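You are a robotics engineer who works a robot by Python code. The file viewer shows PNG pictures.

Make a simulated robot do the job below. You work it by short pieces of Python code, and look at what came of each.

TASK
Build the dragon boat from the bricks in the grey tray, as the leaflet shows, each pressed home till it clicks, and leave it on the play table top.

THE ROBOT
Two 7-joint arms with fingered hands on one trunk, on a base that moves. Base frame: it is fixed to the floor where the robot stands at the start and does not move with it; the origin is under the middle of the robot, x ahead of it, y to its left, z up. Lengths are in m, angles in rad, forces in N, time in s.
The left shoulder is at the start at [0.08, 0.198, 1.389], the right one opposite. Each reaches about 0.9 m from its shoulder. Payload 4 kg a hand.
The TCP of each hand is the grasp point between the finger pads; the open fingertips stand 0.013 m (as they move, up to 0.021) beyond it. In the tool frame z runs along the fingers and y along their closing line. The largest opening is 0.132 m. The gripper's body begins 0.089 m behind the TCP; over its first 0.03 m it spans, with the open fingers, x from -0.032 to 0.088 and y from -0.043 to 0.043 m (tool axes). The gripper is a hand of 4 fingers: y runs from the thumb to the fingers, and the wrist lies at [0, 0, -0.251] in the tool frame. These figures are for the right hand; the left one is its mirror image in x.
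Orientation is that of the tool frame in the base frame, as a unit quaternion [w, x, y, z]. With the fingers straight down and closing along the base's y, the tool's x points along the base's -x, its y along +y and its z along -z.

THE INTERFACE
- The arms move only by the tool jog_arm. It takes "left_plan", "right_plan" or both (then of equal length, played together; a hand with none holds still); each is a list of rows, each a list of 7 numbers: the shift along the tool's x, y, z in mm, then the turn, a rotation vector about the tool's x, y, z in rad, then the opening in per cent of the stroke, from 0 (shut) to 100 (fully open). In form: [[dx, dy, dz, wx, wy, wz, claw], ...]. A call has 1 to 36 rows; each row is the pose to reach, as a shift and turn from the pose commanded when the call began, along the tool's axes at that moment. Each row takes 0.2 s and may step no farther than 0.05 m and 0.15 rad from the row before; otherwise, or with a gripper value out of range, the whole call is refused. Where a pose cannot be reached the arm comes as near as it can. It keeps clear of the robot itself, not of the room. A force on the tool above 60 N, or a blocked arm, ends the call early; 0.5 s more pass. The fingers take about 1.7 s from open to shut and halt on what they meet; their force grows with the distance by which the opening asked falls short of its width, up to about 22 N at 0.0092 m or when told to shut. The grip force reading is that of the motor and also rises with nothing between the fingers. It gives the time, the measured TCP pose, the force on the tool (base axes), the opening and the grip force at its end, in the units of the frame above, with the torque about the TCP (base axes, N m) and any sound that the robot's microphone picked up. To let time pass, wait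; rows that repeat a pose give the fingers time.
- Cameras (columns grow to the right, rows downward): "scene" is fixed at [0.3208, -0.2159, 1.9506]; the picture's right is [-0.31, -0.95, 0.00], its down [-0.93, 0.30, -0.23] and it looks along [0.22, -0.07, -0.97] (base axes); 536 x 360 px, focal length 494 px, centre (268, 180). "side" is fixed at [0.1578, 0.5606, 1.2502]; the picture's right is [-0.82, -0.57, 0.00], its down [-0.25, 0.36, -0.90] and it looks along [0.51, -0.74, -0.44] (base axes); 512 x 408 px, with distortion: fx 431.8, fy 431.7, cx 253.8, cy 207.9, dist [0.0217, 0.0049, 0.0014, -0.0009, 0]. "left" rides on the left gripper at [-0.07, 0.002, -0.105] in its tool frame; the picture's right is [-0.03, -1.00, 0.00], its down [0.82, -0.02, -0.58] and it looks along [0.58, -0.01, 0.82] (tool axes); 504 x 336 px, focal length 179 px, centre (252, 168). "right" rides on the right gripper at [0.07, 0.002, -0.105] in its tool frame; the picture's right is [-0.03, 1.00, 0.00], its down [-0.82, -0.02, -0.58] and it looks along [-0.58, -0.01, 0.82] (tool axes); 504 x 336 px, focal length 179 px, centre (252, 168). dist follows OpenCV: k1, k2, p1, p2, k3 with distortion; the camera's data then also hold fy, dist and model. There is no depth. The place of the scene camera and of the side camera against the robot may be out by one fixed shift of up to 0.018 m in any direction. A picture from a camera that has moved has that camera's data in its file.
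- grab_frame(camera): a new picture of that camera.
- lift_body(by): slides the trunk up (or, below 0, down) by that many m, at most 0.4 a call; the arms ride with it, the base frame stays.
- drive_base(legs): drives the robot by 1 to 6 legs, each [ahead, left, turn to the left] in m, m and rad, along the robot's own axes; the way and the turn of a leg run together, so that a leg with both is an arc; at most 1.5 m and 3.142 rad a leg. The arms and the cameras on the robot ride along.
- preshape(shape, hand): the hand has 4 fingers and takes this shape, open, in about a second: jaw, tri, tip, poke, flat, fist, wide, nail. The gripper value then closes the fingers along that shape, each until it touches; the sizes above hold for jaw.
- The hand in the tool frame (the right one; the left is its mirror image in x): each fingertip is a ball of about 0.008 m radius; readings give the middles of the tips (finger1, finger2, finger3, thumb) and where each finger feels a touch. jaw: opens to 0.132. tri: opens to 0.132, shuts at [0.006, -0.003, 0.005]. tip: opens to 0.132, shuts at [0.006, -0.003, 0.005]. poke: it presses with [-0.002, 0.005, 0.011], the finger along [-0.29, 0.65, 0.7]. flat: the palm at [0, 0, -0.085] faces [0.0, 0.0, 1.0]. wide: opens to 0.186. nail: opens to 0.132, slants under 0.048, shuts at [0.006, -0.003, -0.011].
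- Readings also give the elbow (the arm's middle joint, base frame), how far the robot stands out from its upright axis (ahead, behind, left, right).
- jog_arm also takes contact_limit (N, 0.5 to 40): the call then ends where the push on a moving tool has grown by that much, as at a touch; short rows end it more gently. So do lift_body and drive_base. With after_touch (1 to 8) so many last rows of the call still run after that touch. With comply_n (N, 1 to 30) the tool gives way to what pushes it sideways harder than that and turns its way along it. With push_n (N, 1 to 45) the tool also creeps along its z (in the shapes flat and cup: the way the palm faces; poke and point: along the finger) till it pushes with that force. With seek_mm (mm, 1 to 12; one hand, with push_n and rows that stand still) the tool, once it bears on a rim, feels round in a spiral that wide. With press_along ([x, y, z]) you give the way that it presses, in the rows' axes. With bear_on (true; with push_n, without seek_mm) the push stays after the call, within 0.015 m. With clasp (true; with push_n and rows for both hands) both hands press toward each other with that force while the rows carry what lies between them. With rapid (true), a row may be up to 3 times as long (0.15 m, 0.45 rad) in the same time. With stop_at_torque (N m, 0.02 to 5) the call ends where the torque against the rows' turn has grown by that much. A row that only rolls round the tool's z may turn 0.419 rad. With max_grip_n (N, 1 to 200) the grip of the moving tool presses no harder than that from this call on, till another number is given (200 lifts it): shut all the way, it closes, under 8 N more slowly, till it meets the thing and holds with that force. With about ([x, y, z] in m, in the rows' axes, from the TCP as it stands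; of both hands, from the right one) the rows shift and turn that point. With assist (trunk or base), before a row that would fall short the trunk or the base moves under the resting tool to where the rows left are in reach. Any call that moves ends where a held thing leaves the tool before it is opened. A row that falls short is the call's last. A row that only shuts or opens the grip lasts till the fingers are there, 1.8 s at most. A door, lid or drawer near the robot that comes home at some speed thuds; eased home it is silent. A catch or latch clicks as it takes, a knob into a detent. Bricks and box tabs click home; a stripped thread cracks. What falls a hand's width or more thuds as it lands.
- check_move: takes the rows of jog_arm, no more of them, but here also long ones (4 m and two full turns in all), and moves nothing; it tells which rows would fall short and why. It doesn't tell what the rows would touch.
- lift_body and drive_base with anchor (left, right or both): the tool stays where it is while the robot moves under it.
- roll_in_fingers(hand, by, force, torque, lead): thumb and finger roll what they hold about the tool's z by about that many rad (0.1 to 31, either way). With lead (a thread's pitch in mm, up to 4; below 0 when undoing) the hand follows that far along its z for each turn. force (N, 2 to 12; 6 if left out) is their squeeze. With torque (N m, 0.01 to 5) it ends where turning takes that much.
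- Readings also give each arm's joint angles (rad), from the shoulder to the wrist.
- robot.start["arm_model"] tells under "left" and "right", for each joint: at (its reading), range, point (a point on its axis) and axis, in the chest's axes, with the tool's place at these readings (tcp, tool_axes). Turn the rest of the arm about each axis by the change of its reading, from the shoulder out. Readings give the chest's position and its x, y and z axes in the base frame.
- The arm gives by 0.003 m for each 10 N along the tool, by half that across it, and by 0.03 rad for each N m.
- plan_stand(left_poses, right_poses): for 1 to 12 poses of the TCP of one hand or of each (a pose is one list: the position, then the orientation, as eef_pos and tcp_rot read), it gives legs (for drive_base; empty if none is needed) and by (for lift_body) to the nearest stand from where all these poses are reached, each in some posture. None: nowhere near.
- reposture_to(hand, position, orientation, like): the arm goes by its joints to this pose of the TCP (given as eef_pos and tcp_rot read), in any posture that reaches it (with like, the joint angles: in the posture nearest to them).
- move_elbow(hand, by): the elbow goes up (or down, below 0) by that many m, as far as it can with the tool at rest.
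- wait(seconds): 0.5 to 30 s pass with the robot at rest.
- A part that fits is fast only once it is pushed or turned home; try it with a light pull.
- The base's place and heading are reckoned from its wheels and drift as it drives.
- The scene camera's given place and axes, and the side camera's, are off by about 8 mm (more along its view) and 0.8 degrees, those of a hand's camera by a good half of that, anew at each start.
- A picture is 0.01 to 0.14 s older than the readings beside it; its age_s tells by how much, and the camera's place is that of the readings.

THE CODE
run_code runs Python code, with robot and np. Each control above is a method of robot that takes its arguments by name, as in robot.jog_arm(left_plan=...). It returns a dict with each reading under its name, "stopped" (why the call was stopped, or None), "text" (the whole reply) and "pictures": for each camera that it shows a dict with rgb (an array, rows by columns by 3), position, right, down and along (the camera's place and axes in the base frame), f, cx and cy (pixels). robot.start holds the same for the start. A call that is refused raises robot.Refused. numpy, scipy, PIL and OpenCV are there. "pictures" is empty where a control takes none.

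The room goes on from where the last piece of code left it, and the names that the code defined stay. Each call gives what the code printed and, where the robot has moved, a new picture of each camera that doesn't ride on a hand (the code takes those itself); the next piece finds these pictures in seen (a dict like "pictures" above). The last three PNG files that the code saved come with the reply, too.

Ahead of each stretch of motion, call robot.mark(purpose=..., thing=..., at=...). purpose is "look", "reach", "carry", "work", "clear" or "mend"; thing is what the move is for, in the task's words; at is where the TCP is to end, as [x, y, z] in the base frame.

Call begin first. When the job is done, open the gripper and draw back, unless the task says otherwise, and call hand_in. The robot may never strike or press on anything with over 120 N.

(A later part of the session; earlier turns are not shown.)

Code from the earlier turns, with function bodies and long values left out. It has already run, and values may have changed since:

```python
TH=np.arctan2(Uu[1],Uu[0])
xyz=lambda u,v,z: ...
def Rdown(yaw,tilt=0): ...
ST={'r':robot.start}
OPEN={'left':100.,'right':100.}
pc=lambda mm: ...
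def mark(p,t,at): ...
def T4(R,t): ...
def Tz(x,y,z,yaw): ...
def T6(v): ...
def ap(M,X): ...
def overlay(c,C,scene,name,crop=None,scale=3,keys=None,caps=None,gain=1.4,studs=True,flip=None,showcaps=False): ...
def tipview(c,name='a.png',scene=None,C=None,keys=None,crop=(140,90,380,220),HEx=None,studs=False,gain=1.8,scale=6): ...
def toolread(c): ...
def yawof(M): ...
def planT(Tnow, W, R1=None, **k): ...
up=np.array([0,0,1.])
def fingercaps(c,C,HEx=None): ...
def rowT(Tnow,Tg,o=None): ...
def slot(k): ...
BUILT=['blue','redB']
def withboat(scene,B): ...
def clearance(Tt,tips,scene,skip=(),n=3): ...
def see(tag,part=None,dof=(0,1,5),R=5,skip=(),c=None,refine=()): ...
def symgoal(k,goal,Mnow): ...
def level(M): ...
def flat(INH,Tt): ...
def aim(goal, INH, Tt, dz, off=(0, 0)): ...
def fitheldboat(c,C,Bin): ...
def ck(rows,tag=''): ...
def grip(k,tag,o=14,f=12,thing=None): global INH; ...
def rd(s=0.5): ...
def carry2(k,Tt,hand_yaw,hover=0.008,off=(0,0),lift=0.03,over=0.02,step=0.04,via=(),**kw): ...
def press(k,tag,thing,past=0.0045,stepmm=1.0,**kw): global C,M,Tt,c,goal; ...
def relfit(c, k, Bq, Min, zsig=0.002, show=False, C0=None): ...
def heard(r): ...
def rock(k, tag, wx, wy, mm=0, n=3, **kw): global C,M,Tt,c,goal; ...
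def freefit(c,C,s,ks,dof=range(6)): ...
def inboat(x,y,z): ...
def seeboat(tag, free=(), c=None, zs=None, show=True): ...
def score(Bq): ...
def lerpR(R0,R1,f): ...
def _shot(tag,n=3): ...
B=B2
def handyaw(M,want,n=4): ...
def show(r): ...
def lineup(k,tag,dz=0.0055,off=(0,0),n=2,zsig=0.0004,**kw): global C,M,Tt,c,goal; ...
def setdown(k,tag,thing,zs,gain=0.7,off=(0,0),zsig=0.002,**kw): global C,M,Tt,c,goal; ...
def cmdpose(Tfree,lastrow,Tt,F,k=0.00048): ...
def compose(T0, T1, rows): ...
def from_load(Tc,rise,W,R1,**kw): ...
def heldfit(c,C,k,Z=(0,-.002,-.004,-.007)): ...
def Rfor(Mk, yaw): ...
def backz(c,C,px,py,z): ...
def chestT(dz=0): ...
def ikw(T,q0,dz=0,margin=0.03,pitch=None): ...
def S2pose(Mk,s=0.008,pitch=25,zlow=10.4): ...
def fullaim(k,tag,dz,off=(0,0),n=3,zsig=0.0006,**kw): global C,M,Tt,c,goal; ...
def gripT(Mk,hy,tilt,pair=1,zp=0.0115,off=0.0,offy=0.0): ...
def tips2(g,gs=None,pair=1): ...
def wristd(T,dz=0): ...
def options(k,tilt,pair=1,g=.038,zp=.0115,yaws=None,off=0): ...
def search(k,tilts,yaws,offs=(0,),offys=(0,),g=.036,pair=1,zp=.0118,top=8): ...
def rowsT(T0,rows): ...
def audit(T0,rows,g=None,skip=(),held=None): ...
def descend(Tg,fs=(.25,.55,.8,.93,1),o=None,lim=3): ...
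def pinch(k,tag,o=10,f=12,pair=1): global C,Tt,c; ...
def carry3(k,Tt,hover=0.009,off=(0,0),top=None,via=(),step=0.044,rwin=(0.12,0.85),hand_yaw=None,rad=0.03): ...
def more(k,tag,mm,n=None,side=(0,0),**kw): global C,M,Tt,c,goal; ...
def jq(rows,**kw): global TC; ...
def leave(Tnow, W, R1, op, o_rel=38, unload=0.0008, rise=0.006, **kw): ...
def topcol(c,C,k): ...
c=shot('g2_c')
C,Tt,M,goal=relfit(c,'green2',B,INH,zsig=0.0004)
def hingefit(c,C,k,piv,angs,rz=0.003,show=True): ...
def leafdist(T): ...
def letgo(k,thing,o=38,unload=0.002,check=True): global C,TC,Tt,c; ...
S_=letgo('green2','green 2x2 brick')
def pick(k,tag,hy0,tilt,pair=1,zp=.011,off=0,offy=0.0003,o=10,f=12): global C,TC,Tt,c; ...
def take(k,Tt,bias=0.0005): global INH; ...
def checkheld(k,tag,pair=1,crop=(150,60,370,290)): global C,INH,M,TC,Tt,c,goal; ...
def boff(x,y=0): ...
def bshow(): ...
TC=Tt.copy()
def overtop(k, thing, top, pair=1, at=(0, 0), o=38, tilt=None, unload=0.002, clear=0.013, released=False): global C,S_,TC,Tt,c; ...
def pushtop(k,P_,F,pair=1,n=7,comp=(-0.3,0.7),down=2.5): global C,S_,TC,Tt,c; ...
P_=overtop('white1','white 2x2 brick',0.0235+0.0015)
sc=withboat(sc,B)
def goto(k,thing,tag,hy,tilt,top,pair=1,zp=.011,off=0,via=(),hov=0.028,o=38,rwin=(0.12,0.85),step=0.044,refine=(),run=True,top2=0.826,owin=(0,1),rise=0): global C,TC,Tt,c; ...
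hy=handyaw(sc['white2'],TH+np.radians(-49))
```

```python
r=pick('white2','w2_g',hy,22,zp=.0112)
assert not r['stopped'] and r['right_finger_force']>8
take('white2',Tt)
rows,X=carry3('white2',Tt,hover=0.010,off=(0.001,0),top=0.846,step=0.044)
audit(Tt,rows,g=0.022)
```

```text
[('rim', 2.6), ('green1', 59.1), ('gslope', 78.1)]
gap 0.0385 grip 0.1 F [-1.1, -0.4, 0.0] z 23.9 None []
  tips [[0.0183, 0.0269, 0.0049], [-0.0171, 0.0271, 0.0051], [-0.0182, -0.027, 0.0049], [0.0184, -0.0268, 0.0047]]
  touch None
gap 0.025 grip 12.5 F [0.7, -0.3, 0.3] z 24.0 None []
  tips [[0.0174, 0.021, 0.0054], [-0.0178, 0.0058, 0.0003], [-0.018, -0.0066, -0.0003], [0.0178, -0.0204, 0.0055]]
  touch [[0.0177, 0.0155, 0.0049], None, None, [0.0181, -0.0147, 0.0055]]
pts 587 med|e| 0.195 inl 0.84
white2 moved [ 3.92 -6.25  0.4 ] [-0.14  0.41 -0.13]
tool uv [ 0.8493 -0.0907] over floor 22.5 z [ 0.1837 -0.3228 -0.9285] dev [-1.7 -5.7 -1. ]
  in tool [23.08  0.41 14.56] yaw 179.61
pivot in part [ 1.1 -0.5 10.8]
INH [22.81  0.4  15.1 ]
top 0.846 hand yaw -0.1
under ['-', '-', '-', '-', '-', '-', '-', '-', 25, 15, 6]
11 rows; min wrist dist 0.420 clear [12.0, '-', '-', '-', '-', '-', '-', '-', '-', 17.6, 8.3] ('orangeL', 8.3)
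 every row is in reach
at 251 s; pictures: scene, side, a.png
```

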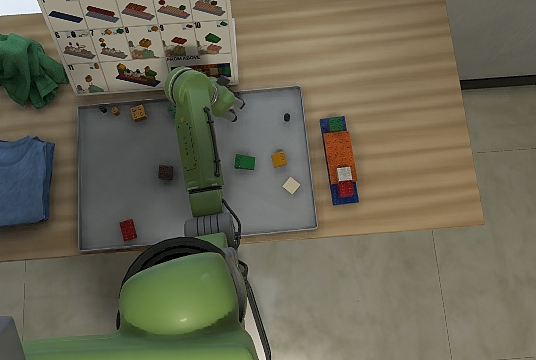

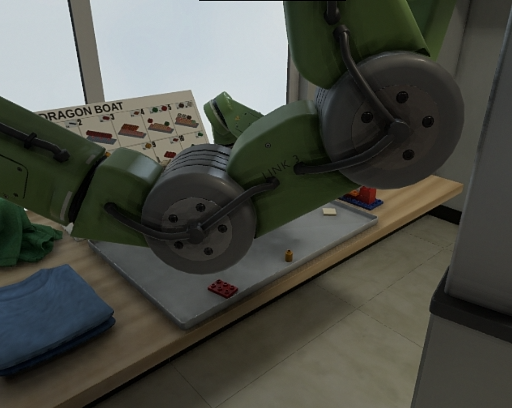

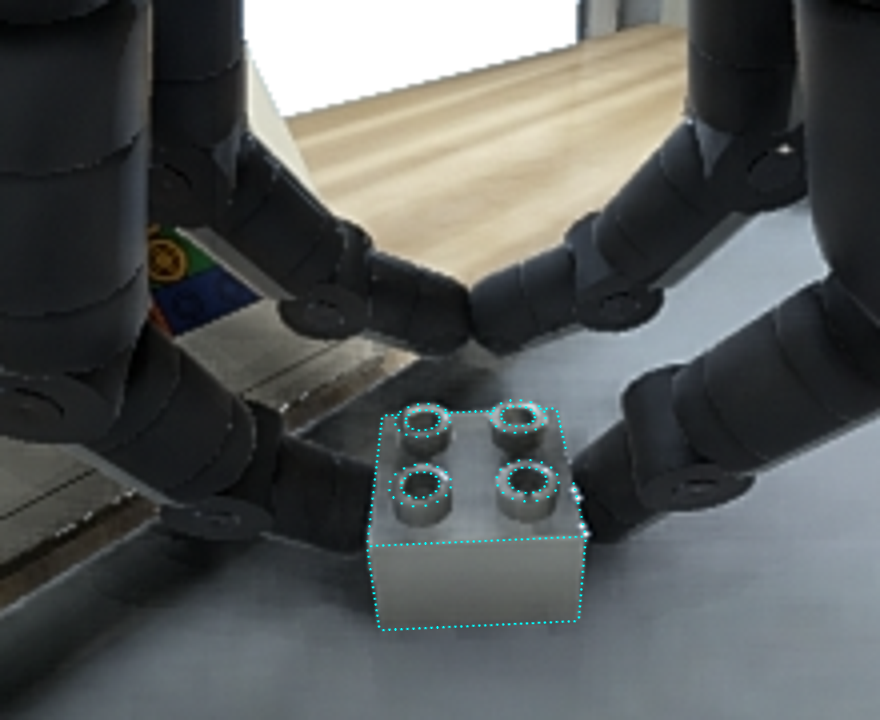

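```python
DEVB=np.array([-0.0010,-0.0015,0.0006])
def fromread(c): return T4(np.eye(3),DEVB)@toolread(c)
Tt=fromread(c); TC=Tt.copy()
rows,X=carry3('white2',Tt,hover=0.010,off=(0.001,0),top=0.846,step=0.044)
audit(Tt,rows,g=0.022)
mark('carry','white 2x2 brick',X); r=jq(rows); print(r['right_joint angles'])
e=checkheld('white2','w2_c'); bshow()
```

```text
top 0.846 hand yaw -0.1
under ['-', '-', '-', '-', '-', '-', '-', '-', 25, 15, 6]
11 rows; min wrist dist 0.418 clear [13.9, '-', '-', '-', '-', '-', '-', '-', '-', 17.7, 8.3] ('orangeL', 8.3)
 every row is in reach
gap 0.0244 grip 12.3 F [-0.5, -0.2, -0.7] z 60.7 None []
  tips [[0.0174, 0.021, 0.0054], [-0.0178, 0.0058, 0.0003], [-0.018, -0.0066, -0.0003], [0.0178, -0.0204, 0.0055]]
  touch [[0.0181, 0.0162, 0.0048], None, None, [0.0179, -0.0158, 0.0047]]
[1.126, -0.03, 0.34, 1.607, 2.742, 2.075, 0.014]
w2_c tool in boat [16.4  -2.67 64.61] dev [-1.6 -1.4 -0.2] {'blue': (16, 0.09), 'orangeR': (428, 0.15), 'orangeL': (191, 0.32), 'red22': (12, 0.46), 'green2': (9, 0.1), 'white1': (322, 0.23), 'white2': (269, 0.17)}
   slip [-0.22  0.1   0.29] [-0.04  0.22  0.07]
   vs goal [ 0.51 -1.83 10.49] [ 0.02  0.49 -0.17]
   in boat axes: off [ 0.51 -1.83 10.49] turn [ 0.02  0.49 -0.17]
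at 254 s; pictures: scene, side, a.png
```

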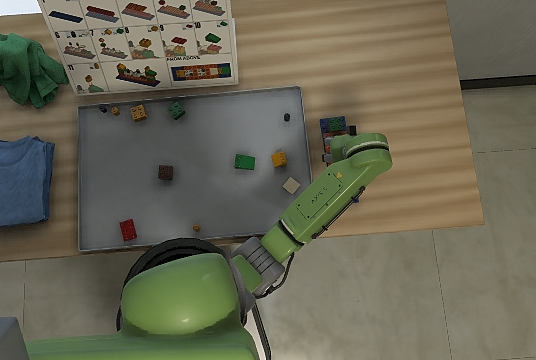

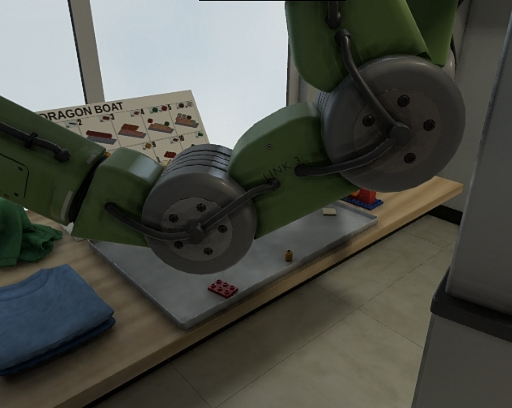

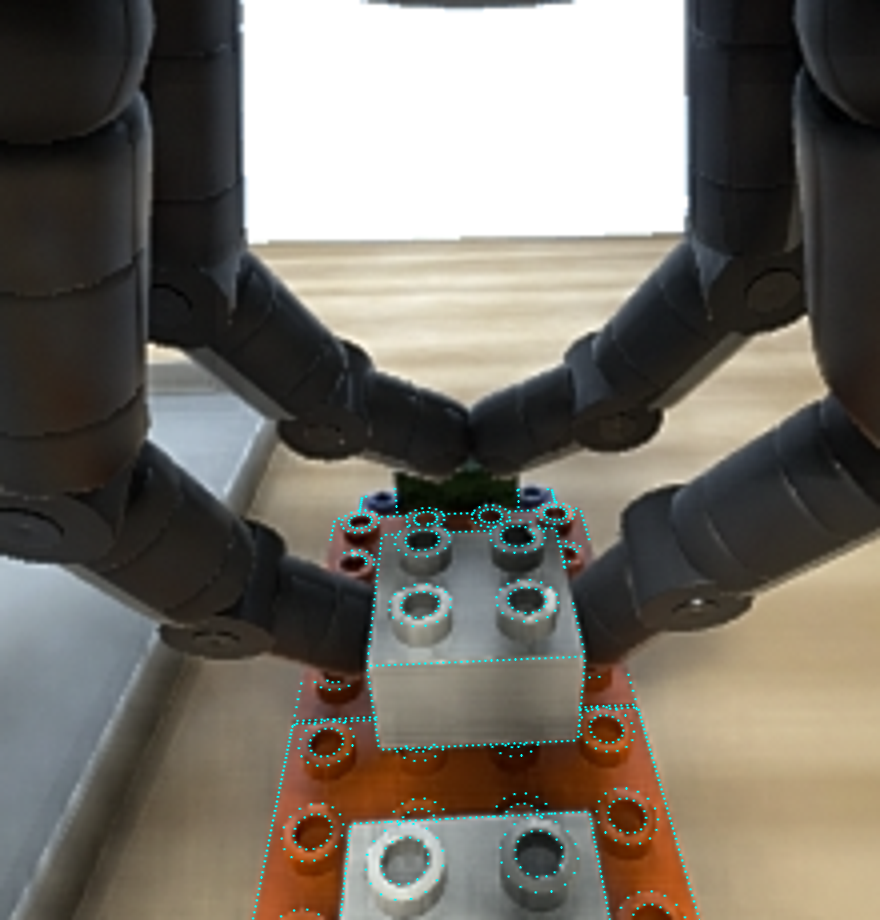

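```python
lineup('white2','w2_l',dz=0.0057,off=boff(-0.0002),n=2,zsig=0.0015); TC=Tt.copy(); d,w=bshow()
if np.hypot(d[0]+0.5,d[1])<1.0:
    r=setdown('white2','w2_p','white 2x2 brick',(4.8,3.8,2.5,1,-0.5,-2,-3.5),gain=0.8,off=boff(-0.0002)); bshow()
```

```text
move [ 2.54   1.95   3.853 -0.001  0.    -0.004]
gap 0.0244 grip 12.2 F [0.6, 0.3, -0.6] z 55.7 None []
  tips [[0.0174, 0.021, 0.0054], [-0.0178, 0.0058, 0.0003], [-0.018, -0.0066, -0.0003], [0.0178, -0.0204, 0.0055]]
  touch [[0.0174, 0.0158, 0.0051], None, None, [0.0175, -0.0143, 0.0052]]
w2_l tool in boat [15.64  0.86 60.4 ] dev [-1.2 -2.1  0.4] {'blue': (11, 0.07), 'orangeR': (413, 0.14), 'orangeL': (215, 0.25), 'red22': (64, 0.15), 'green2': (9, 0.1), 'white1': (324, 0.27), 'white2': (270, 0.14)}
   slip [-0.24  0.03  0.3 ] [-0.09  0.21 -0.22]
   vs goal [-0.28  1.62  6.3 ] [-0.11  0.52 -0.5 ]
   INH vs goal [-0.04  1.59  6.  ] [-0.01  0.3  -0.28]
   in boat axes: off [-0.28  1.62  6.3 ] turn [-0.11  0.52 -0.5 ]
at 255 s; pictures: scene, side
```

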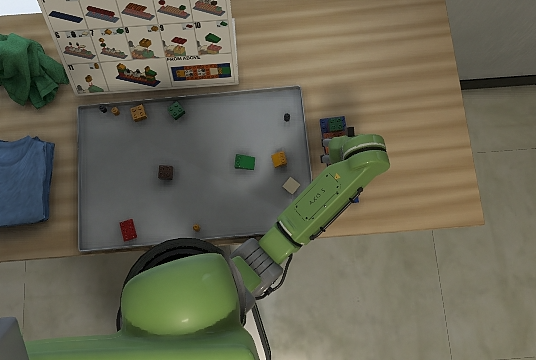

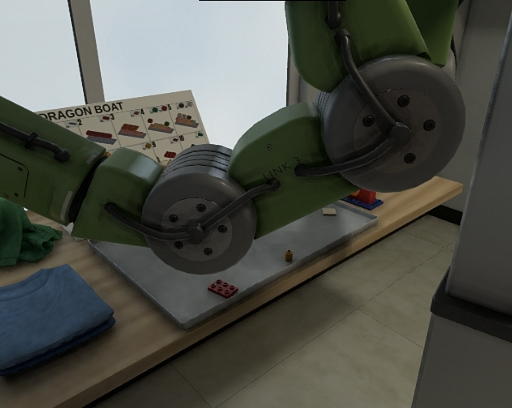

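```python
lineup('white2','w2_l2',dz=0.0053,off=boff(-0.0002,0.0002),n=1,zsig=0.0015); TC=Tt.copy(); d,w=bshow()
if np.hypot(d[0]+0.5,d[1])<1.0:
    r=setdown('white2','w2_p','white 2x2 brick',(4.4,3.5,2.5,1,-0.5,-2,-3.5),gain=0.6,off=boff(-0.0002)); bshow()
```

```text
move [ 0.385 -1.32   0.589 -0.002  0.    -0.005]
gap 0.0244 grip 12.1 F [0.7, 1.0, 0.1] z 54.7 None []
  tips [[0.0174, 0.021, 0.0054], [-0.0178, 0.0058, 0.0003], [-0.018, -0.0066, -0.0003], [0.0178, -0.0204, 0.0055]]
  touch [[0.0184, 0.0155, 0.0056], None, None, [0.0175, -0.0149, 0.0049]]
w2_l2 tool in boat [15.42 -1.32 59.66] dev [-1.7 -2.1  1.2] {'blue': (8, 0.29), 'orangeR': (427, 0.14), 'orangeL': (227, 0.32), 'red22': (68, 0.18), 'green2': (13, 0.22), 'white1': (323, 0.26), 'white2': (270, 0.16)}
   slip [-0.23  0.05  0.3 ] [-0.12  0.23 -0.06]
   vs goal [-0.52 -0.66  5.58] [-0.09  0.59  0.11]
   INH vs goal [-0.29 -0.71  5.28] [0.03 0.36 0.18]
   in boat axes: off [-0.52 -0.66  5.58] turn [-0.09  0.59  0.11]
gap 0.0246 grip 11.7 F [0.2, 1.4, 9.0] z 52.8 None []
  tips [[0.0181, 0.0218, 0.0046], [-0.0178, 0.0058, 0.0003], [-0.018, -0.0066, -0.0003], [0.0181, -0.02, 0.0049]]
  touch [[0.0178, 0.0168, 0.0051], None, None, [0.0182, -0.0147, 0.0052]]
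w2_p tool in boat [15.02 -0.78 56.31] dev [-1.4 -1.9  0.3] {'orangeR': (417, 0.15), 'orangeL': (185, 0.28), 'red22': (83, 0.18), 'green2': (37, 0.37), 'white1': (329, 0.27), 'white2': (271, 0.16)}
   slip [-0.14  0.33  1.43] [ 0.04 -0.15 -0.03]
   vs goal [-0.8   0.05  3.34] [-0.19  0.17  0.21]
   in boat axes: off [-0.8   0.05  3.34] turn [-0.19  0.17  0.21]
at 257 s; pictures: scene, side
```

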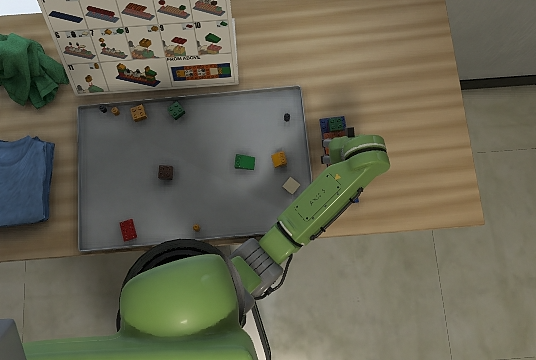

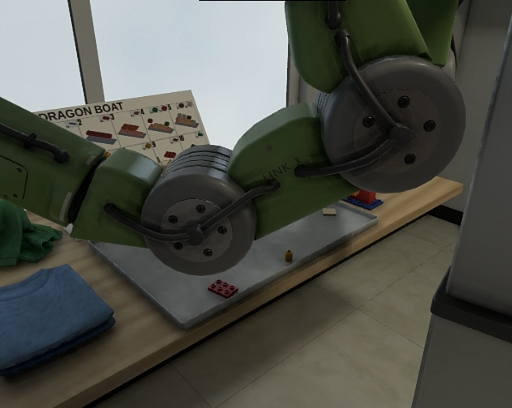

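```python
P_=overtop('white2','white 2x2 brick',0.0235+0.0028,clear=0.0125,unload=0.0012)
r=pushtop('white2',P_,22)
```

```text
gap 0.0001 grip 11.8 F [0.5, 0.3, 0.2] z 78.2 None []
  tips [[0.0183, 0.0047, 0.0049], [-0.0178, 0.0054, 0.0046], [-0.0184, -0.0067, 0.0046], [0.0181, -0.0069, 0.0048]]
  touch None
white2_top tool in boat [14.65  0.02 81.62] dev [-1.6 -1.8  0.1] {'orangeR': (393, 0.13), 'orangeL': (135, 0.17), 'green2': (41, 0.17), 'white1': (246, 0.23), 'white2': (158, 0.13)}
   white2 vs slot [-0.59  0.06  3.37] [-0.16 -0.42  0.13]
pivot vs aim [-0.2  0.1 -0.5]
gap 0.0001 grip 12.0 F [-0.2, -0.7, 22.7] z 68.0 None ['heard: click']
  tips [[0.0183, 0.0047, 0.0049], [-0.0173, 0.0046, 0.005], [-0.0184, -0.0067, 0.0046], [0.0177, -0.0054, 0.0035]]
  touch None
white2_pushed tool in boat [14.65 -0.92 72.83] dev [-1.6 -0.5  0.7] {'blue': (9, 0.11), 'orangeR': (405, 0.13), 'orangeL': (161, 0.19), 'green2': (12, 0.15), 'white1': (308, 0.22), 'white2': (130, 0.14)}
   white2 vs slot [-0.67  0.07  0.59] [-0.02 -0.34  0.28]
at 263 s; pictures: scene, side
```

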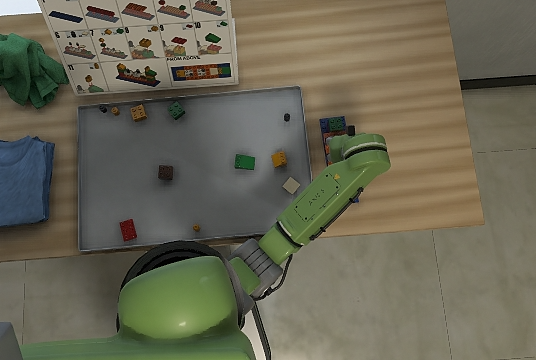

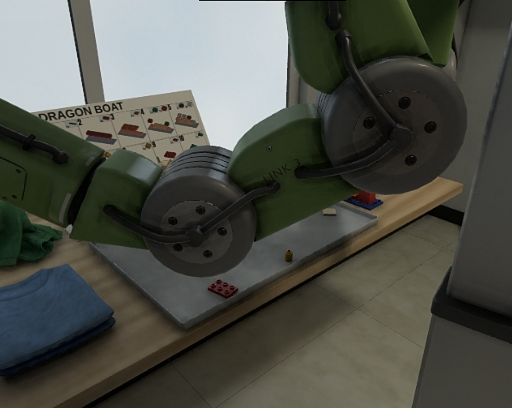

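```python
BUILT.append('white2'); sc=withboat(sc,B)
hy=handyaw(sc['brown'],TH+np.radians(-7))
rows=goto('brown','brown 2x2 brick','br_h',hy,22,0.848,rise=Tt[2,3]-TC[2,3]+0.006,owin=(0.1,0.8),top2=0.826,via=[xyz(0.755,-0.06,0.828)],run=False)
```

```text
16 rows; min wrist dist 0.372 clear [-5.1, 3.6, 9.3, 9.9, '-', '-', '-', '-', '-', '-', '-', '-', 24.9, 18.9, 18.2, 13.5] ('white2', -5.1)
 every row is in reach
leaflet 137 158
at 263 s; pictures: scene, side
```

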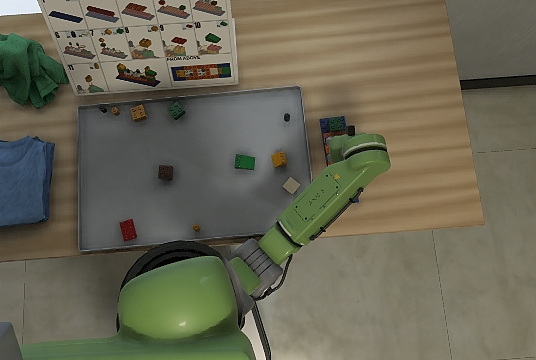

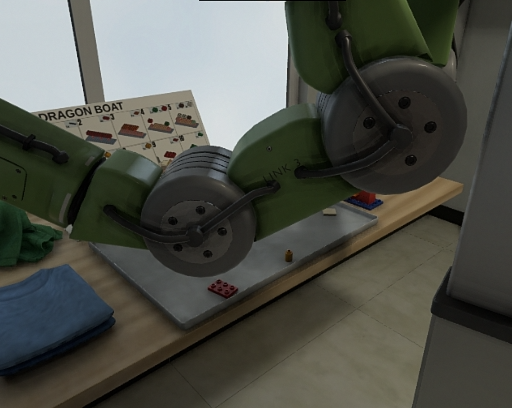

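```python
r=goto('brown','brown 2x2 brick','br_h',hy,22,0.848,rise=Tt[2,3]-TC[2,3]+0.006,owin=(0.1,0.8),top2=0.826,via=[xyz(0.755,-0.06,0.828)])
```

```text
16 rows; min wrist dist 0.372 clear [-5.1, 3.6, 9.3, 9.9, '-', '-', '-', '-', '-', '-', '-', '-', 24.9, 18.9, 18.2, 13.5] ('white2', -5.1)
 every row is in reach
leaflet 137 158
gap 0.0379 grip 0.0 F [0.7, 0.7, -0.3] z 50.5 None []
  tips [[0.0185, 0.0273, 0.0055], [-0.0186, 0.0263, 0.0048], [-0.0188, -0.0255, 0.0051], [0.0183, -0.0272, 0.0052]]
  touch None
pts 545 med|e| 0.159 inl 0.84
brown moved [-1.07  0.23  0.  ] [ 0.    0.   -1.21]
tool uv [0.6991 0.089 ] over floor 50.7 z [ 0.3493 -0.1261 -0.9285] dev [ 1.3  1.2 -0.1]
  in tool [30.96 -2.44 42.28] yaw -88.40
at 267 s; pictures: scene, side, a.png
```

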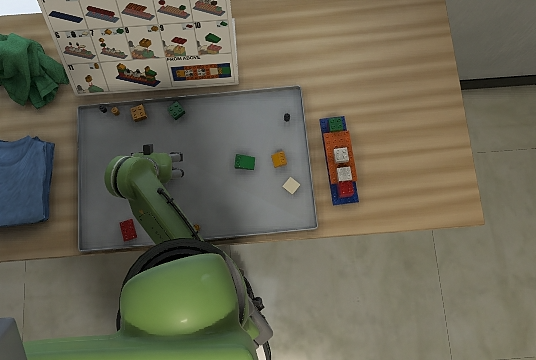

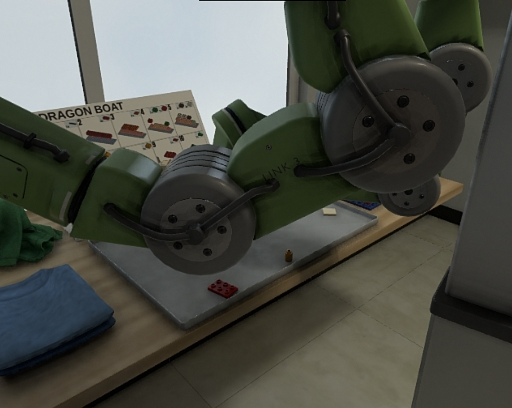

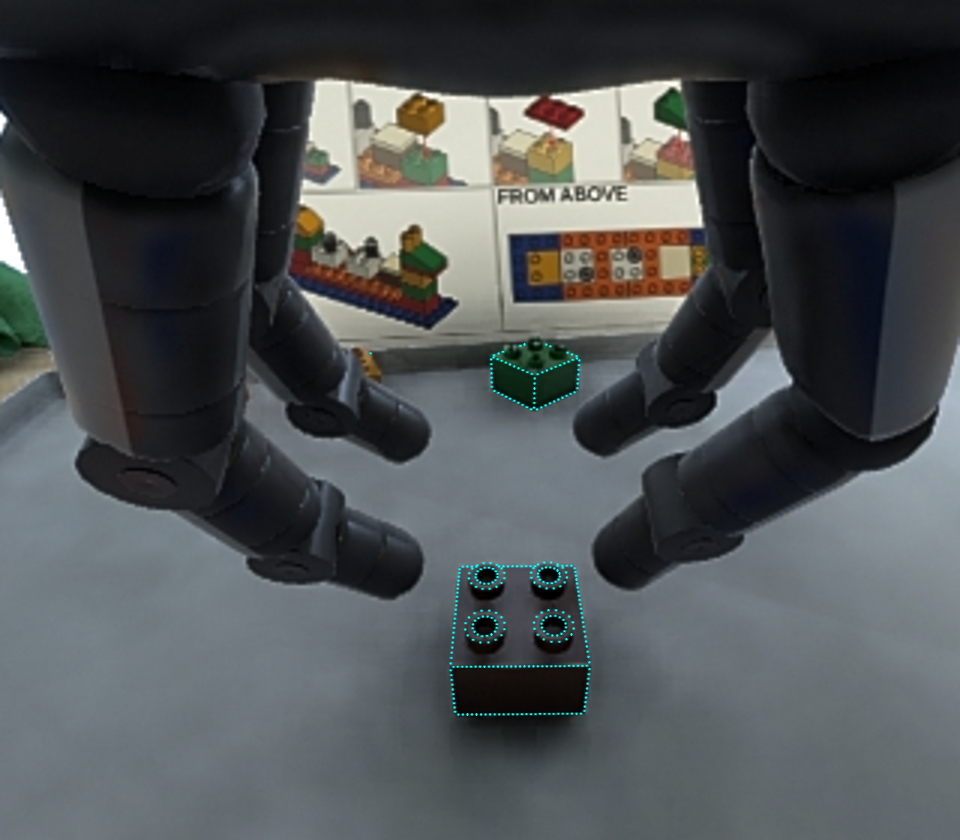

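```python
r=pick('brown','br_g',hy,22,zp=.0112,offy=0.0008)
assert not r['stopped'] and r['right_finger_force']>8
take('brown',Tt); Tt=fromread(c); TC=Tt.copy()
rows,X=carry3('brown',Tt,hover=0.014,off=(-0.003,0.001),top=0.848,step=0.044,via=[xyz(0.76,-0.04,0.832)])
audit(Tt,rows,g=0.022)
```

```text
[('green1', 99.0), ('redplate', 100.4), ('yellow', 105.5)]
gap 0.0379 grip 0.0 F [-0.3, 1.2, 0.1] z 21.6 None []
  tips [[0.0185, 0.0273, 0.0055], [-0.0186, 0.0263, 0.0048], [-0.0188, -0.0255, 0.0051], [0.0183, -0.0272, 0.0052]]
  touch None
gap 0.0222 grip 12.1 F [-0.5, 0.2, -0.5] z 21.5 None []
  tips [[0.0183, 0.0206, 0.005], [-0.0178, 0.0064, 0.0014], [-0.0181, -0.0074, 0.0014], [0.0186, -0.0204, 0.0043]]
  touch [[0.0175, 0.0148, 0.0049], None, None, [0.0177, -0.0161, 0.0046]]
pts 506 med|e| 0.162 inl 0.87
brown moved [-0.92 -0.56  1.15] [-0.38  0.72  0.28]
tool uv [0.7006 0.0868] over floor 22.9 z [ 0.3477 -0.1332 -0.9281] dev [1. 1. 1.]
  in tool [22.37 -0.18 14.5 ] yaw -90.07
pivot in part [-0.3  0.4 10.4]
INH [22.02 -0.19 15.18]
top 0.848 hand yaw 0.1
under ['-', '-', '-', '-', '-', '-', '-', '-', '-', '-', '-', 26, 14, 4, -3]
15 rows; min wrist dist 0.370 clear ['-', '-', '-', '-', '-', '-', '-', '-', '-', '-', '-', '-', 24.1, 19.0, 12.0] ('orangeL', 12.0)
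 every row is in reach
at 270 s; pictures: scene, side, a.png
```

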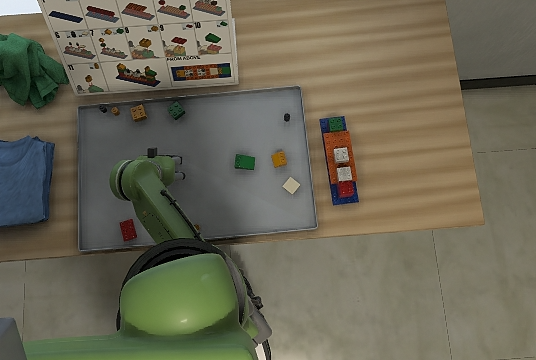

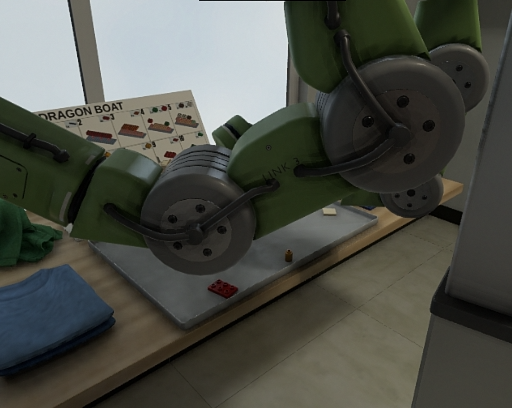

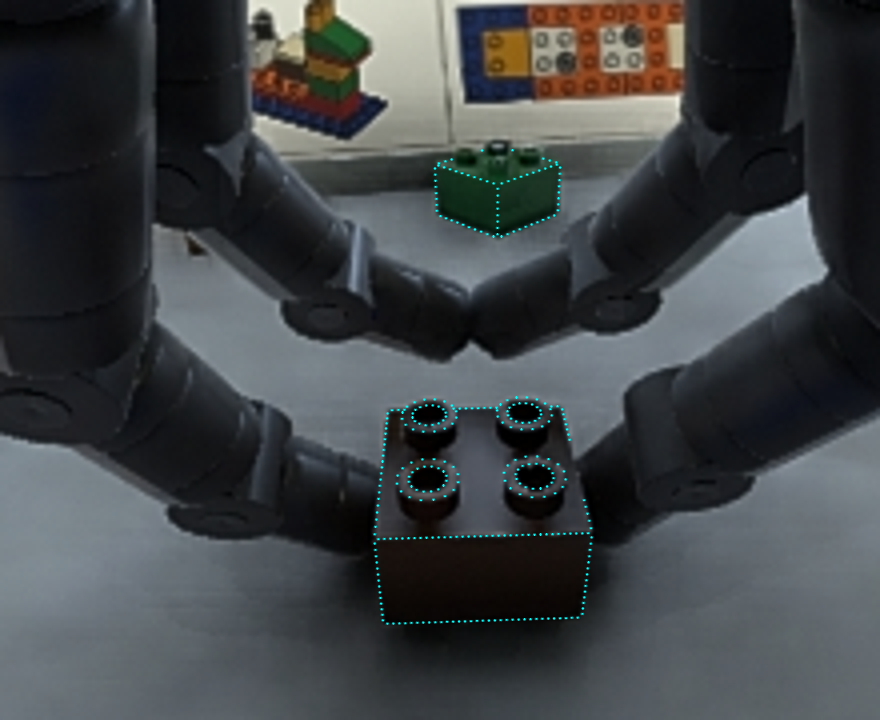

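```python
mark('carry','brown 2x2 brick',X); r=jq(rows); print(r['right_joint angles'])
e=checkheld('brown','br_c'); bshow()
```

```text
gap 0.0221 grip 12.2 F [-0.9, -0.2, 0.2] z 63.9 None []
  tips [[0.0183, 0.0206, 0.005], [-0.0178, 0.0064, 0.0014], [-0.0181, -0.0074, 0.0014], [0.0186, -0.0204, 0.0043]]
  touch [[0.0184, 0.0163, 0.0044], None, None, [0.0179, -0.0161, 0.0048]]
[1.04, 0.033, 0.353, 1.515, 2.761, 2.004, 0.129]
br_c tool in boat [58.2  -0.84 67.51] dev [-1.5 -1.9 -0.1] {'orangeR': (185, 0.13), 'orangeL': (316, 0.15), 'green2': (72, 0.22), 'white2': (357, 0.21), 'brown': (262, 0.17)}
   slip [-0.01 -0.22  0.34] [-0.11  0.17  0.02]
   vs goal [ 0.71 -4.76 13.54] [-0.    0.39 -0.49]
   in boat axes: off [-4.76 -0.71 13.54] turn [ 0.39  0.   -0.49]
at 273 s; pictures: scene, side, a.png
```

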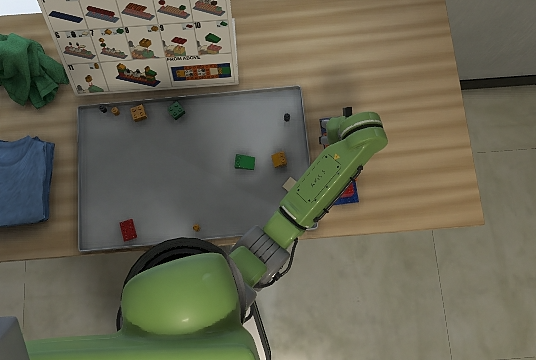

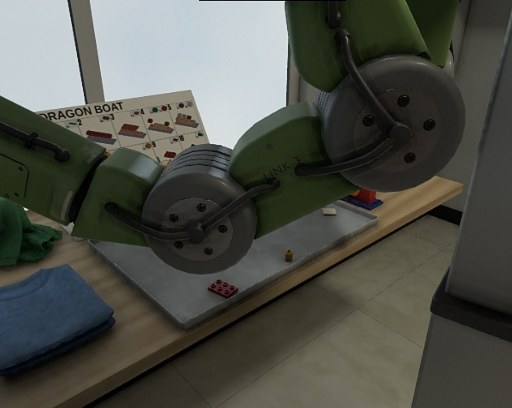

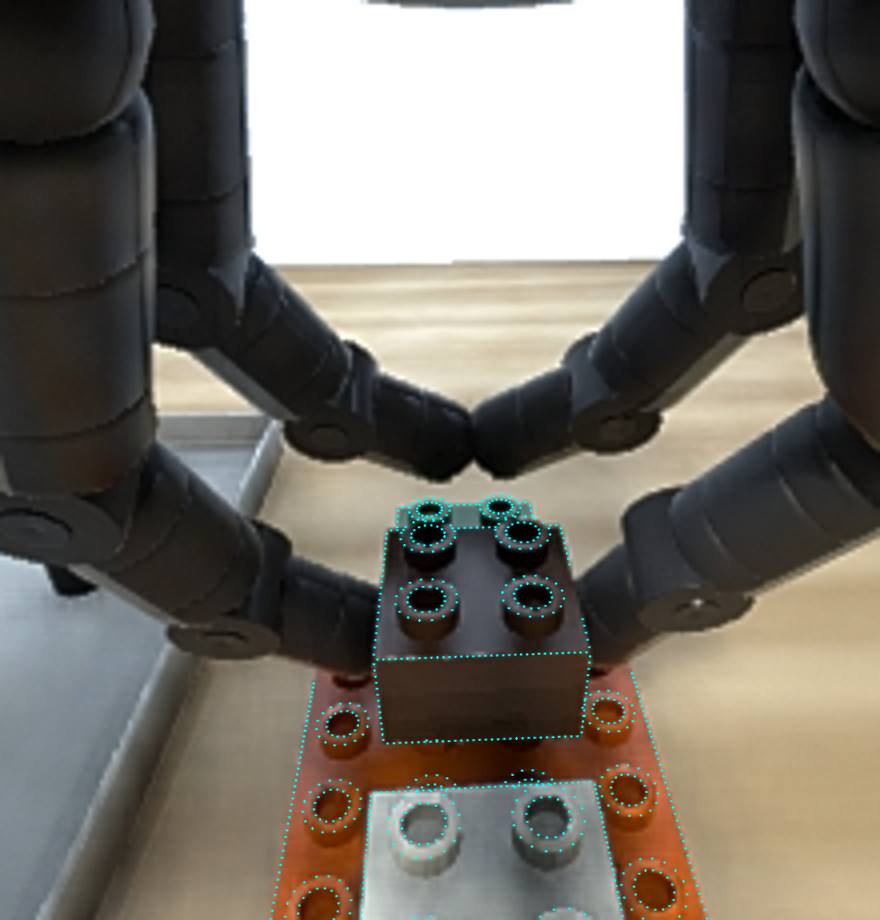

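```python
lineup('brown','br_l',dz=0.0057,off=boff(-0.0005,-0.0005),n=3,zsig=0.0015); TC=Tt.copy(); d,w=bshow()
if np.hypot(d[0]+0.4,d[1])<1.0:
    r=setdown('brown','br_p','brown 2x2 brick',(4.7,3.7,2.5,1,-0.5,-2,-3.2),gain=0.55,off=boff(-0.0001)); bshow()
```

```text
move [-0.936  0.397  8.459 -0.003  0.    -0.008]
gap 0.0221 grip 12.0 F [0.3, 1.2, -0.3] z 55.0 None []
  tips [[0.0183, 0.0206, 0.005], [-0.0178, 0.0064, 0.0014], [-0.0181, -0.0074, 0.0014], [0.0186, -0.0204, 0.0043]]
  touch [[0.018, 0.0158, 0.0044], None, None, [0.018, -0.0163, 0.0048]]
br_l tool in boat [62.96 -0.43 59.69] dev [-1.4 -2.   0.9] {'blue': (4, 0.24), 'orangeR': (186, 0.15), 'orangeL': (298, 0.14), 'green2': (47, 0.22), 'white2': (358, 0.25), 'brown': (259, 0.18)}
   slip [-0.05 -0.22  0.32] [-0.13  0.23  0.03]
   vs goal [ 0.4  -0.03  5.71] [-0.11  0.49  0.09]
   INH vs goal [0.45 0.19 5.39] [0.02 0.26 0.06]
   in boat axes: off [-0.03 -0.4   5.71] turn [0.49 0.11 0.09]
gap 0.0225 grip 12.0 F [-0.6, 0.1, 8.2] z 51.0 None []
  tips [[0.0183, 0.0206, 0.005], [-0.0175, 0.0059, -0.0004], [-0.0181, -0.0074, 0.0014], [0.0186, -0.0204, 0.0043]]
  touch [[0.0171, 0.0162, 0.0052], None, None, [0.0182, -0.016, 0.0054]]
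br_p tool in boat [63.06 -0.4  55.86] dev [-1.5 -1.9  1.1] {'blue': (15, 0.52), 'orangeR': (194, 0.14), 'orangeL': (279, 0.14), 'green2': (39, 0.18), 'white2': (389, 0.22), 'brown': (261, 0.17)}
   slip [-0.54 -0.32  1.41] [-0.18 -0.03  0.01]
   vs goal [-0.02 -0.01  2.95] [-0.08 -0.02  0.07]
   in boat axes: off [-0.01  0.02  2.95] turn [-0.02  0.08  0.07]
at 276 s; pictures: scene, side
```

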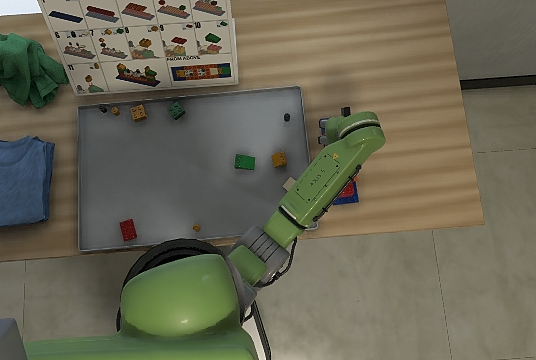

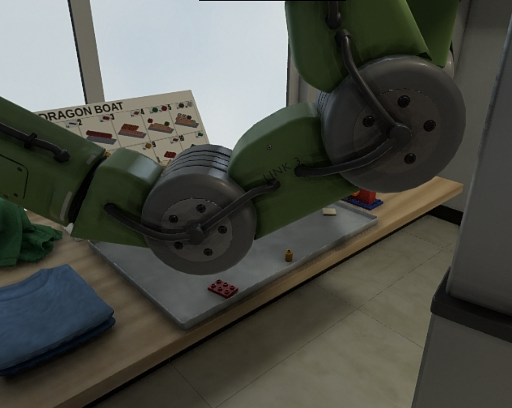

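```python
P_=overtop('brown','brown 2x2 brick',0.0235+0.0028,clear=0.0125,unload=0.0013)
r=pushtop('brown',P_,22)
```

```text
gap 0.0001 grip 11.1 F [0.4, 0.4, -0.6] z 78.5 None []
  tips [[0.0184, 0.0058, 0.0056], [-0.0182, 0.006, 0.0051], [-0.0183, -0.008, 0.0047], [0.0176, -0.0056, 0.0062]]
  touch None
brown_top tool in boat [62.44 -0.22 82.46] dev [-2.3 -2.1  0.3] {'blue': (54, 0.21), 'orangeR': (131, 0.18), 'orangeL': (418, 0.13), 'green2': (16, 0.12), 'white2': (248, 0.22), 'brown': (148, 0.12)}
   brown vs slot [ 0.12 -0.08  2.42] [-0.03  0.47 -0.05]
pivot vs aim [-0.4 -0.1  0.3]
gap 0.0001 grip 11.9 F [-0.8, -0.4, 22.1] z 69.6 None ['heard: click']
  tips [[0.0173, 0.0066, 0.0054], [-0.018, 0.0043, 0.0058], [-0.0185, -0.0074, 0.0055], [0.0183, -0.0044, 0.0054]]
  touch None
brown_pushed tool in boat [62.33 -0.59 73.57] dev [-1.7 -2.   0.5] {'blue': (6, 0.29), 'orangeR': (157, 0.13), 'orangeL': (427, 0.14), 'green2': (68, 0.28), 'white2': (310, 0.23), 'brown': (111, 0.13)}
   brown vs slot [ 0.12  0.02 -0.4 ] [0.   0.42 0.34]
at 281 s; pictures: scene, side
```

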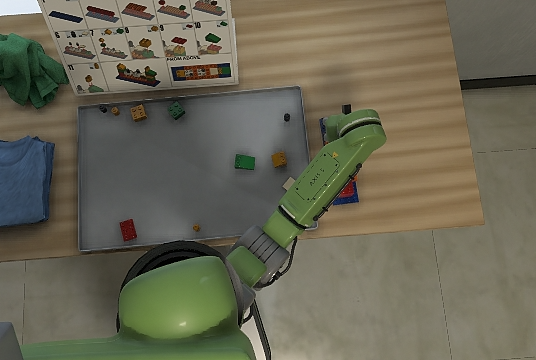

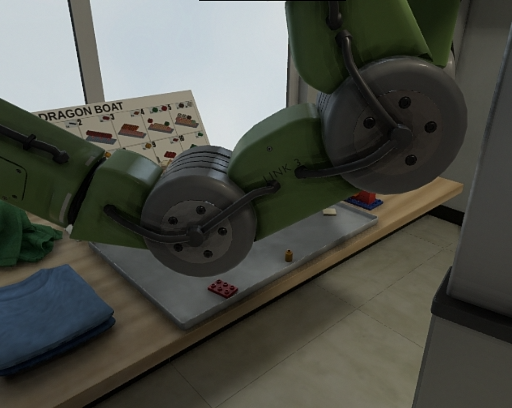

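```python
BUILT.append('brown'); sc=withboat(sc,B)
for k,hyb in (('black2',45),('black1',-45)):
    T=gripT(B@slot(k),yawof(B)+np.radians(hyb),10,1,.0105); print(k,clearance(T,tips2(.009,0),sc,skip=(k,),n=3),clearance(T,tips2(.022),sc,skip=(k,),n=3),ikw(T,np.array(ST['r']['right_joint angles'])))
hy=yawof(B)+np.radians(45)
r=goto('black2','black round brick','b2_h',hy,10,0.850,rise=Tt[2,3]-TC[2,3]+0.006,owin=(0.1,0.8),top2=0.835,o=23,hov=0.026,rwin=(0.1,0.9),step=0.03)
```

```text
black2 [('white1', -0.5), ('white2', 3.8), ('red22', 12.8)] [('white1', -2.5), ('white2', 4.1), ('red22', 10.0)] (array([ 1.125 , -0.0944,  0.7146,  1.2378,  2.4072,  2.4058, -1.0017]), np.float64(2.559769432724232e-06))
black1 [('white2', -0.5), ('brown', 3.8), ('orangeR', 17.3)] [('white2', -2.5), ('brown', 4.1), ('orangeR', 16.7)] (array([0.9498, 0.0431, 0.3737, 1.5204, 2.3544, 2.2054, 0.823 ]), np.float64(1.053698433343998e-06))
11 rows; min wrist dist 0.470 clear [-4.5, 4.3, 10.1, 11.4, 17.1, '-', '-', '-', '-', 16.5, 11.3] ('brown', -4.5)
 every row is in reach
leaflet 64 51
gap 0.0226 grip 0.0 F [0.0, 0.4, 0.2] z 43.3 None []
  tips [[0.0187, 0.0183, 0.0054], [-0.0175, 0.0192, 0.0056], [-0.0182, -0.0189, 0.0051], [0.0172, -0.0193, 0.005]]
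  touch None
pts 468 med|e| 0.180 inl 0.85
black2 moved [-0.8  -0.05  0.  ] [0.  0.  0.1]
tool uv [ 0.8079 -0.2096] over floor 43.3 z [ 0.1435  0.0968 -0.9849] dev [-0.7  0.4 -0.6]
  in tool [27.92 -1.65 39.08] yaw -145.96
at 284 s; pictures: scene, side, a.png
```

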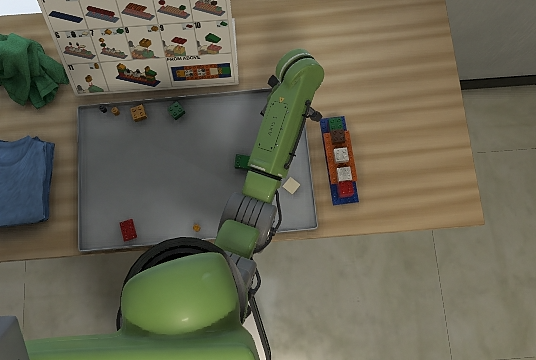

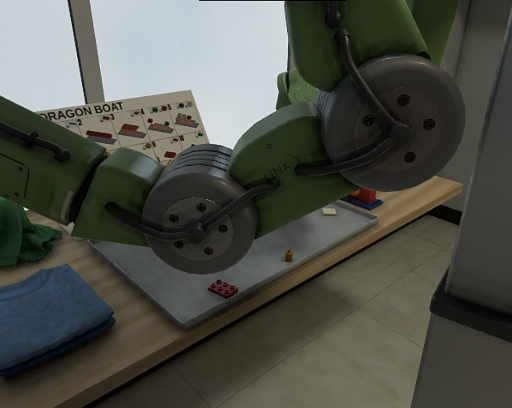

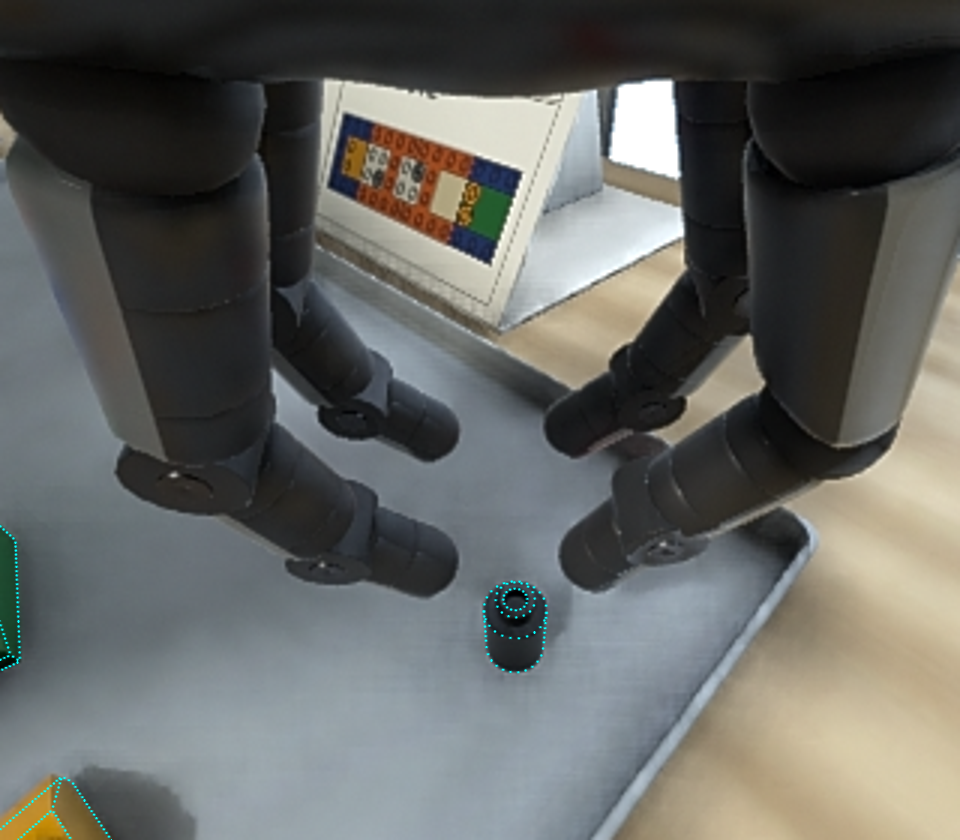

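```python
def descend2(Tg,lim=2.5,gain=(1,1)):
    r1=np.array(rowT(Tt,Tg)); dv=Tt[:3,:3].T@(-up); z=r1[:3]@dv; lat=r1[:3]-z*dv; lat[:2]*=gain
    return jq([list(lat*g+dv*z*f)+list(r1[3:6]*g)+[r1[6]] for f,g in ((.08,.7),(.3,1),(.6,1),(.85,1),(.96,1),(1,1))],contact_limit=lim)
Tg=gripT(sc['black2'],hy,10,1,.012)
r=descend2(Tg,gain=(1,0.7))
c,C,Tt=see('b2_d','black2'); TC=Tt.copy()
e=Rdown(hy).T@(sc['black2'][:3,3]-ap(Tt,[.018,0,.005]))*1000; print('round from pivot (level tool axes)',np.round(e,2))
tipview(c,'a.png',sc,C,crop=(190,100,320,210),scale=8,keys=['black2'],studs=True)
```

```text
gap 0.0226 grip 0.1 F [-0.1, -0.2, 0.4] z 21.6 None []
  tips [[0.0187, 0.0183, 0.0054], [-0.0175, 0.0192, 0.0056], [-0.0182, -0.0189, 0.0051], [0.0172, -0.0193, 0.005]]
  touch None
pts 517 med|e| 0.178 inl 0.83
black2 moved [-0.04 -0.2   0.  ] [ 0.    0.   -0.02]
tool uv [ 0.8062 -0.2142] over floor 20.8 z [ 0.1411  0.0944 -0.9855] dev [ 0.5  0.5 -1.5]
  in tool [19.72 -0.01 17.73] yaw -146.54
round from pivot (level tool axes) [-0.47  0.02 12.84]
at 286 s; pictures: scene, side, a.png
```

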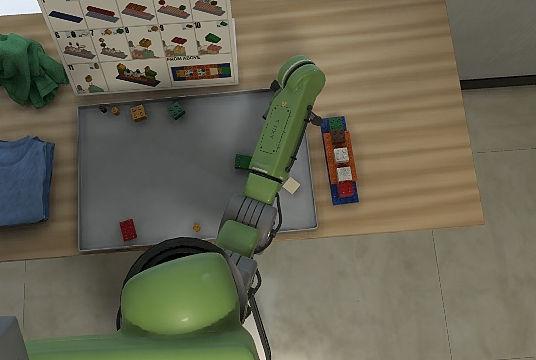

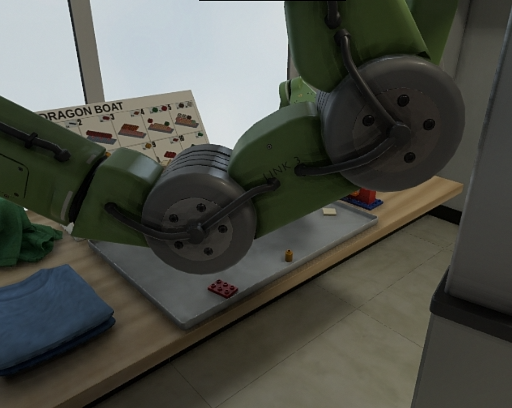

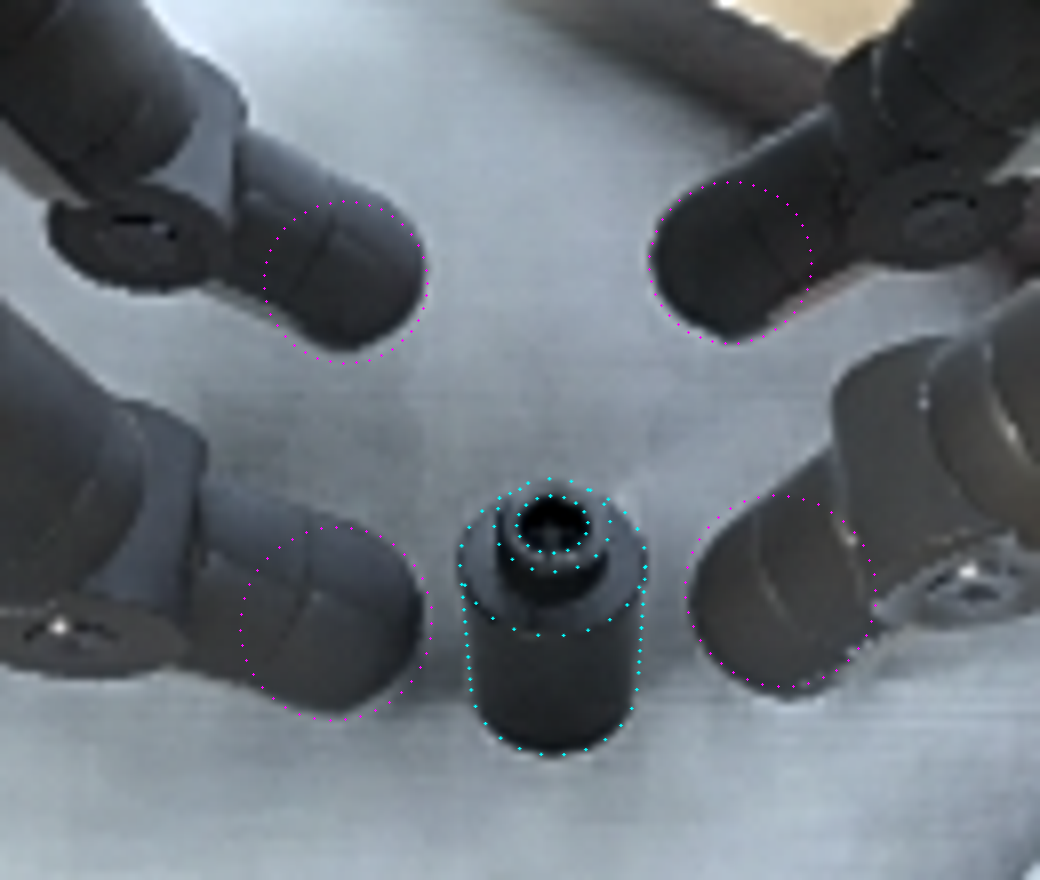

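```python
d=Tt[:3,:3].T@(Rdown(hy)@np.array([-0.5,0,1.2]))
r=jq([list(d)+[0,0,0,OPEN['right']],list(d)+[0,0,0,0],list(d)+[0,0,0,0]],max_grip_n=9)
c,C,Tt=see('b2_g','black2',dof=(0,1,2,3,4)); TC=Tt.copy()
e=Rdown(hy).T@(sc['black2'][:3,3]-ap(Tt,[.018,0,.005]))*1000; print('round from pivot (level tool axes)',np.round(e,2))
tipview(c,'a.png',sc,C,crop=(190,100,320,210),scale=8,keys=['black2'],studs=True)
```

```text
gap 0.0066 grip 7.9 F [0.0, -0.3, -0.5] z 19.6 None []
  tips [[0.0182, 0.0156, 0.005], [-0.0179, 0.0065, 0.0057], [-0.0184, -0.0069, 0.0054], [0.0178, -0.0145, 0.0055]]
  touch [[0.0182, 0.0081, 0.0049], None, None, [0.0188, -0.0076, 0.0051]]
pts 492 med|e| 0.170 inl 0.87
black2 moved [ 0.11  0.66 -0.46] [ 0.4   0.46 -0.  ]
tool uv [ 0.8062 -0.2133] over floor 19.2 z [ 0.1422  0.0935 -0.9854] dev [-0.1 -0.2 -0.8]
  in tool [19.71 -0.05 16.55] yaw -146.49
round from pivot (level tool axes) [-0.28 -0.04 11.68]
at 287 s; pictures: scene, side, a.png
```

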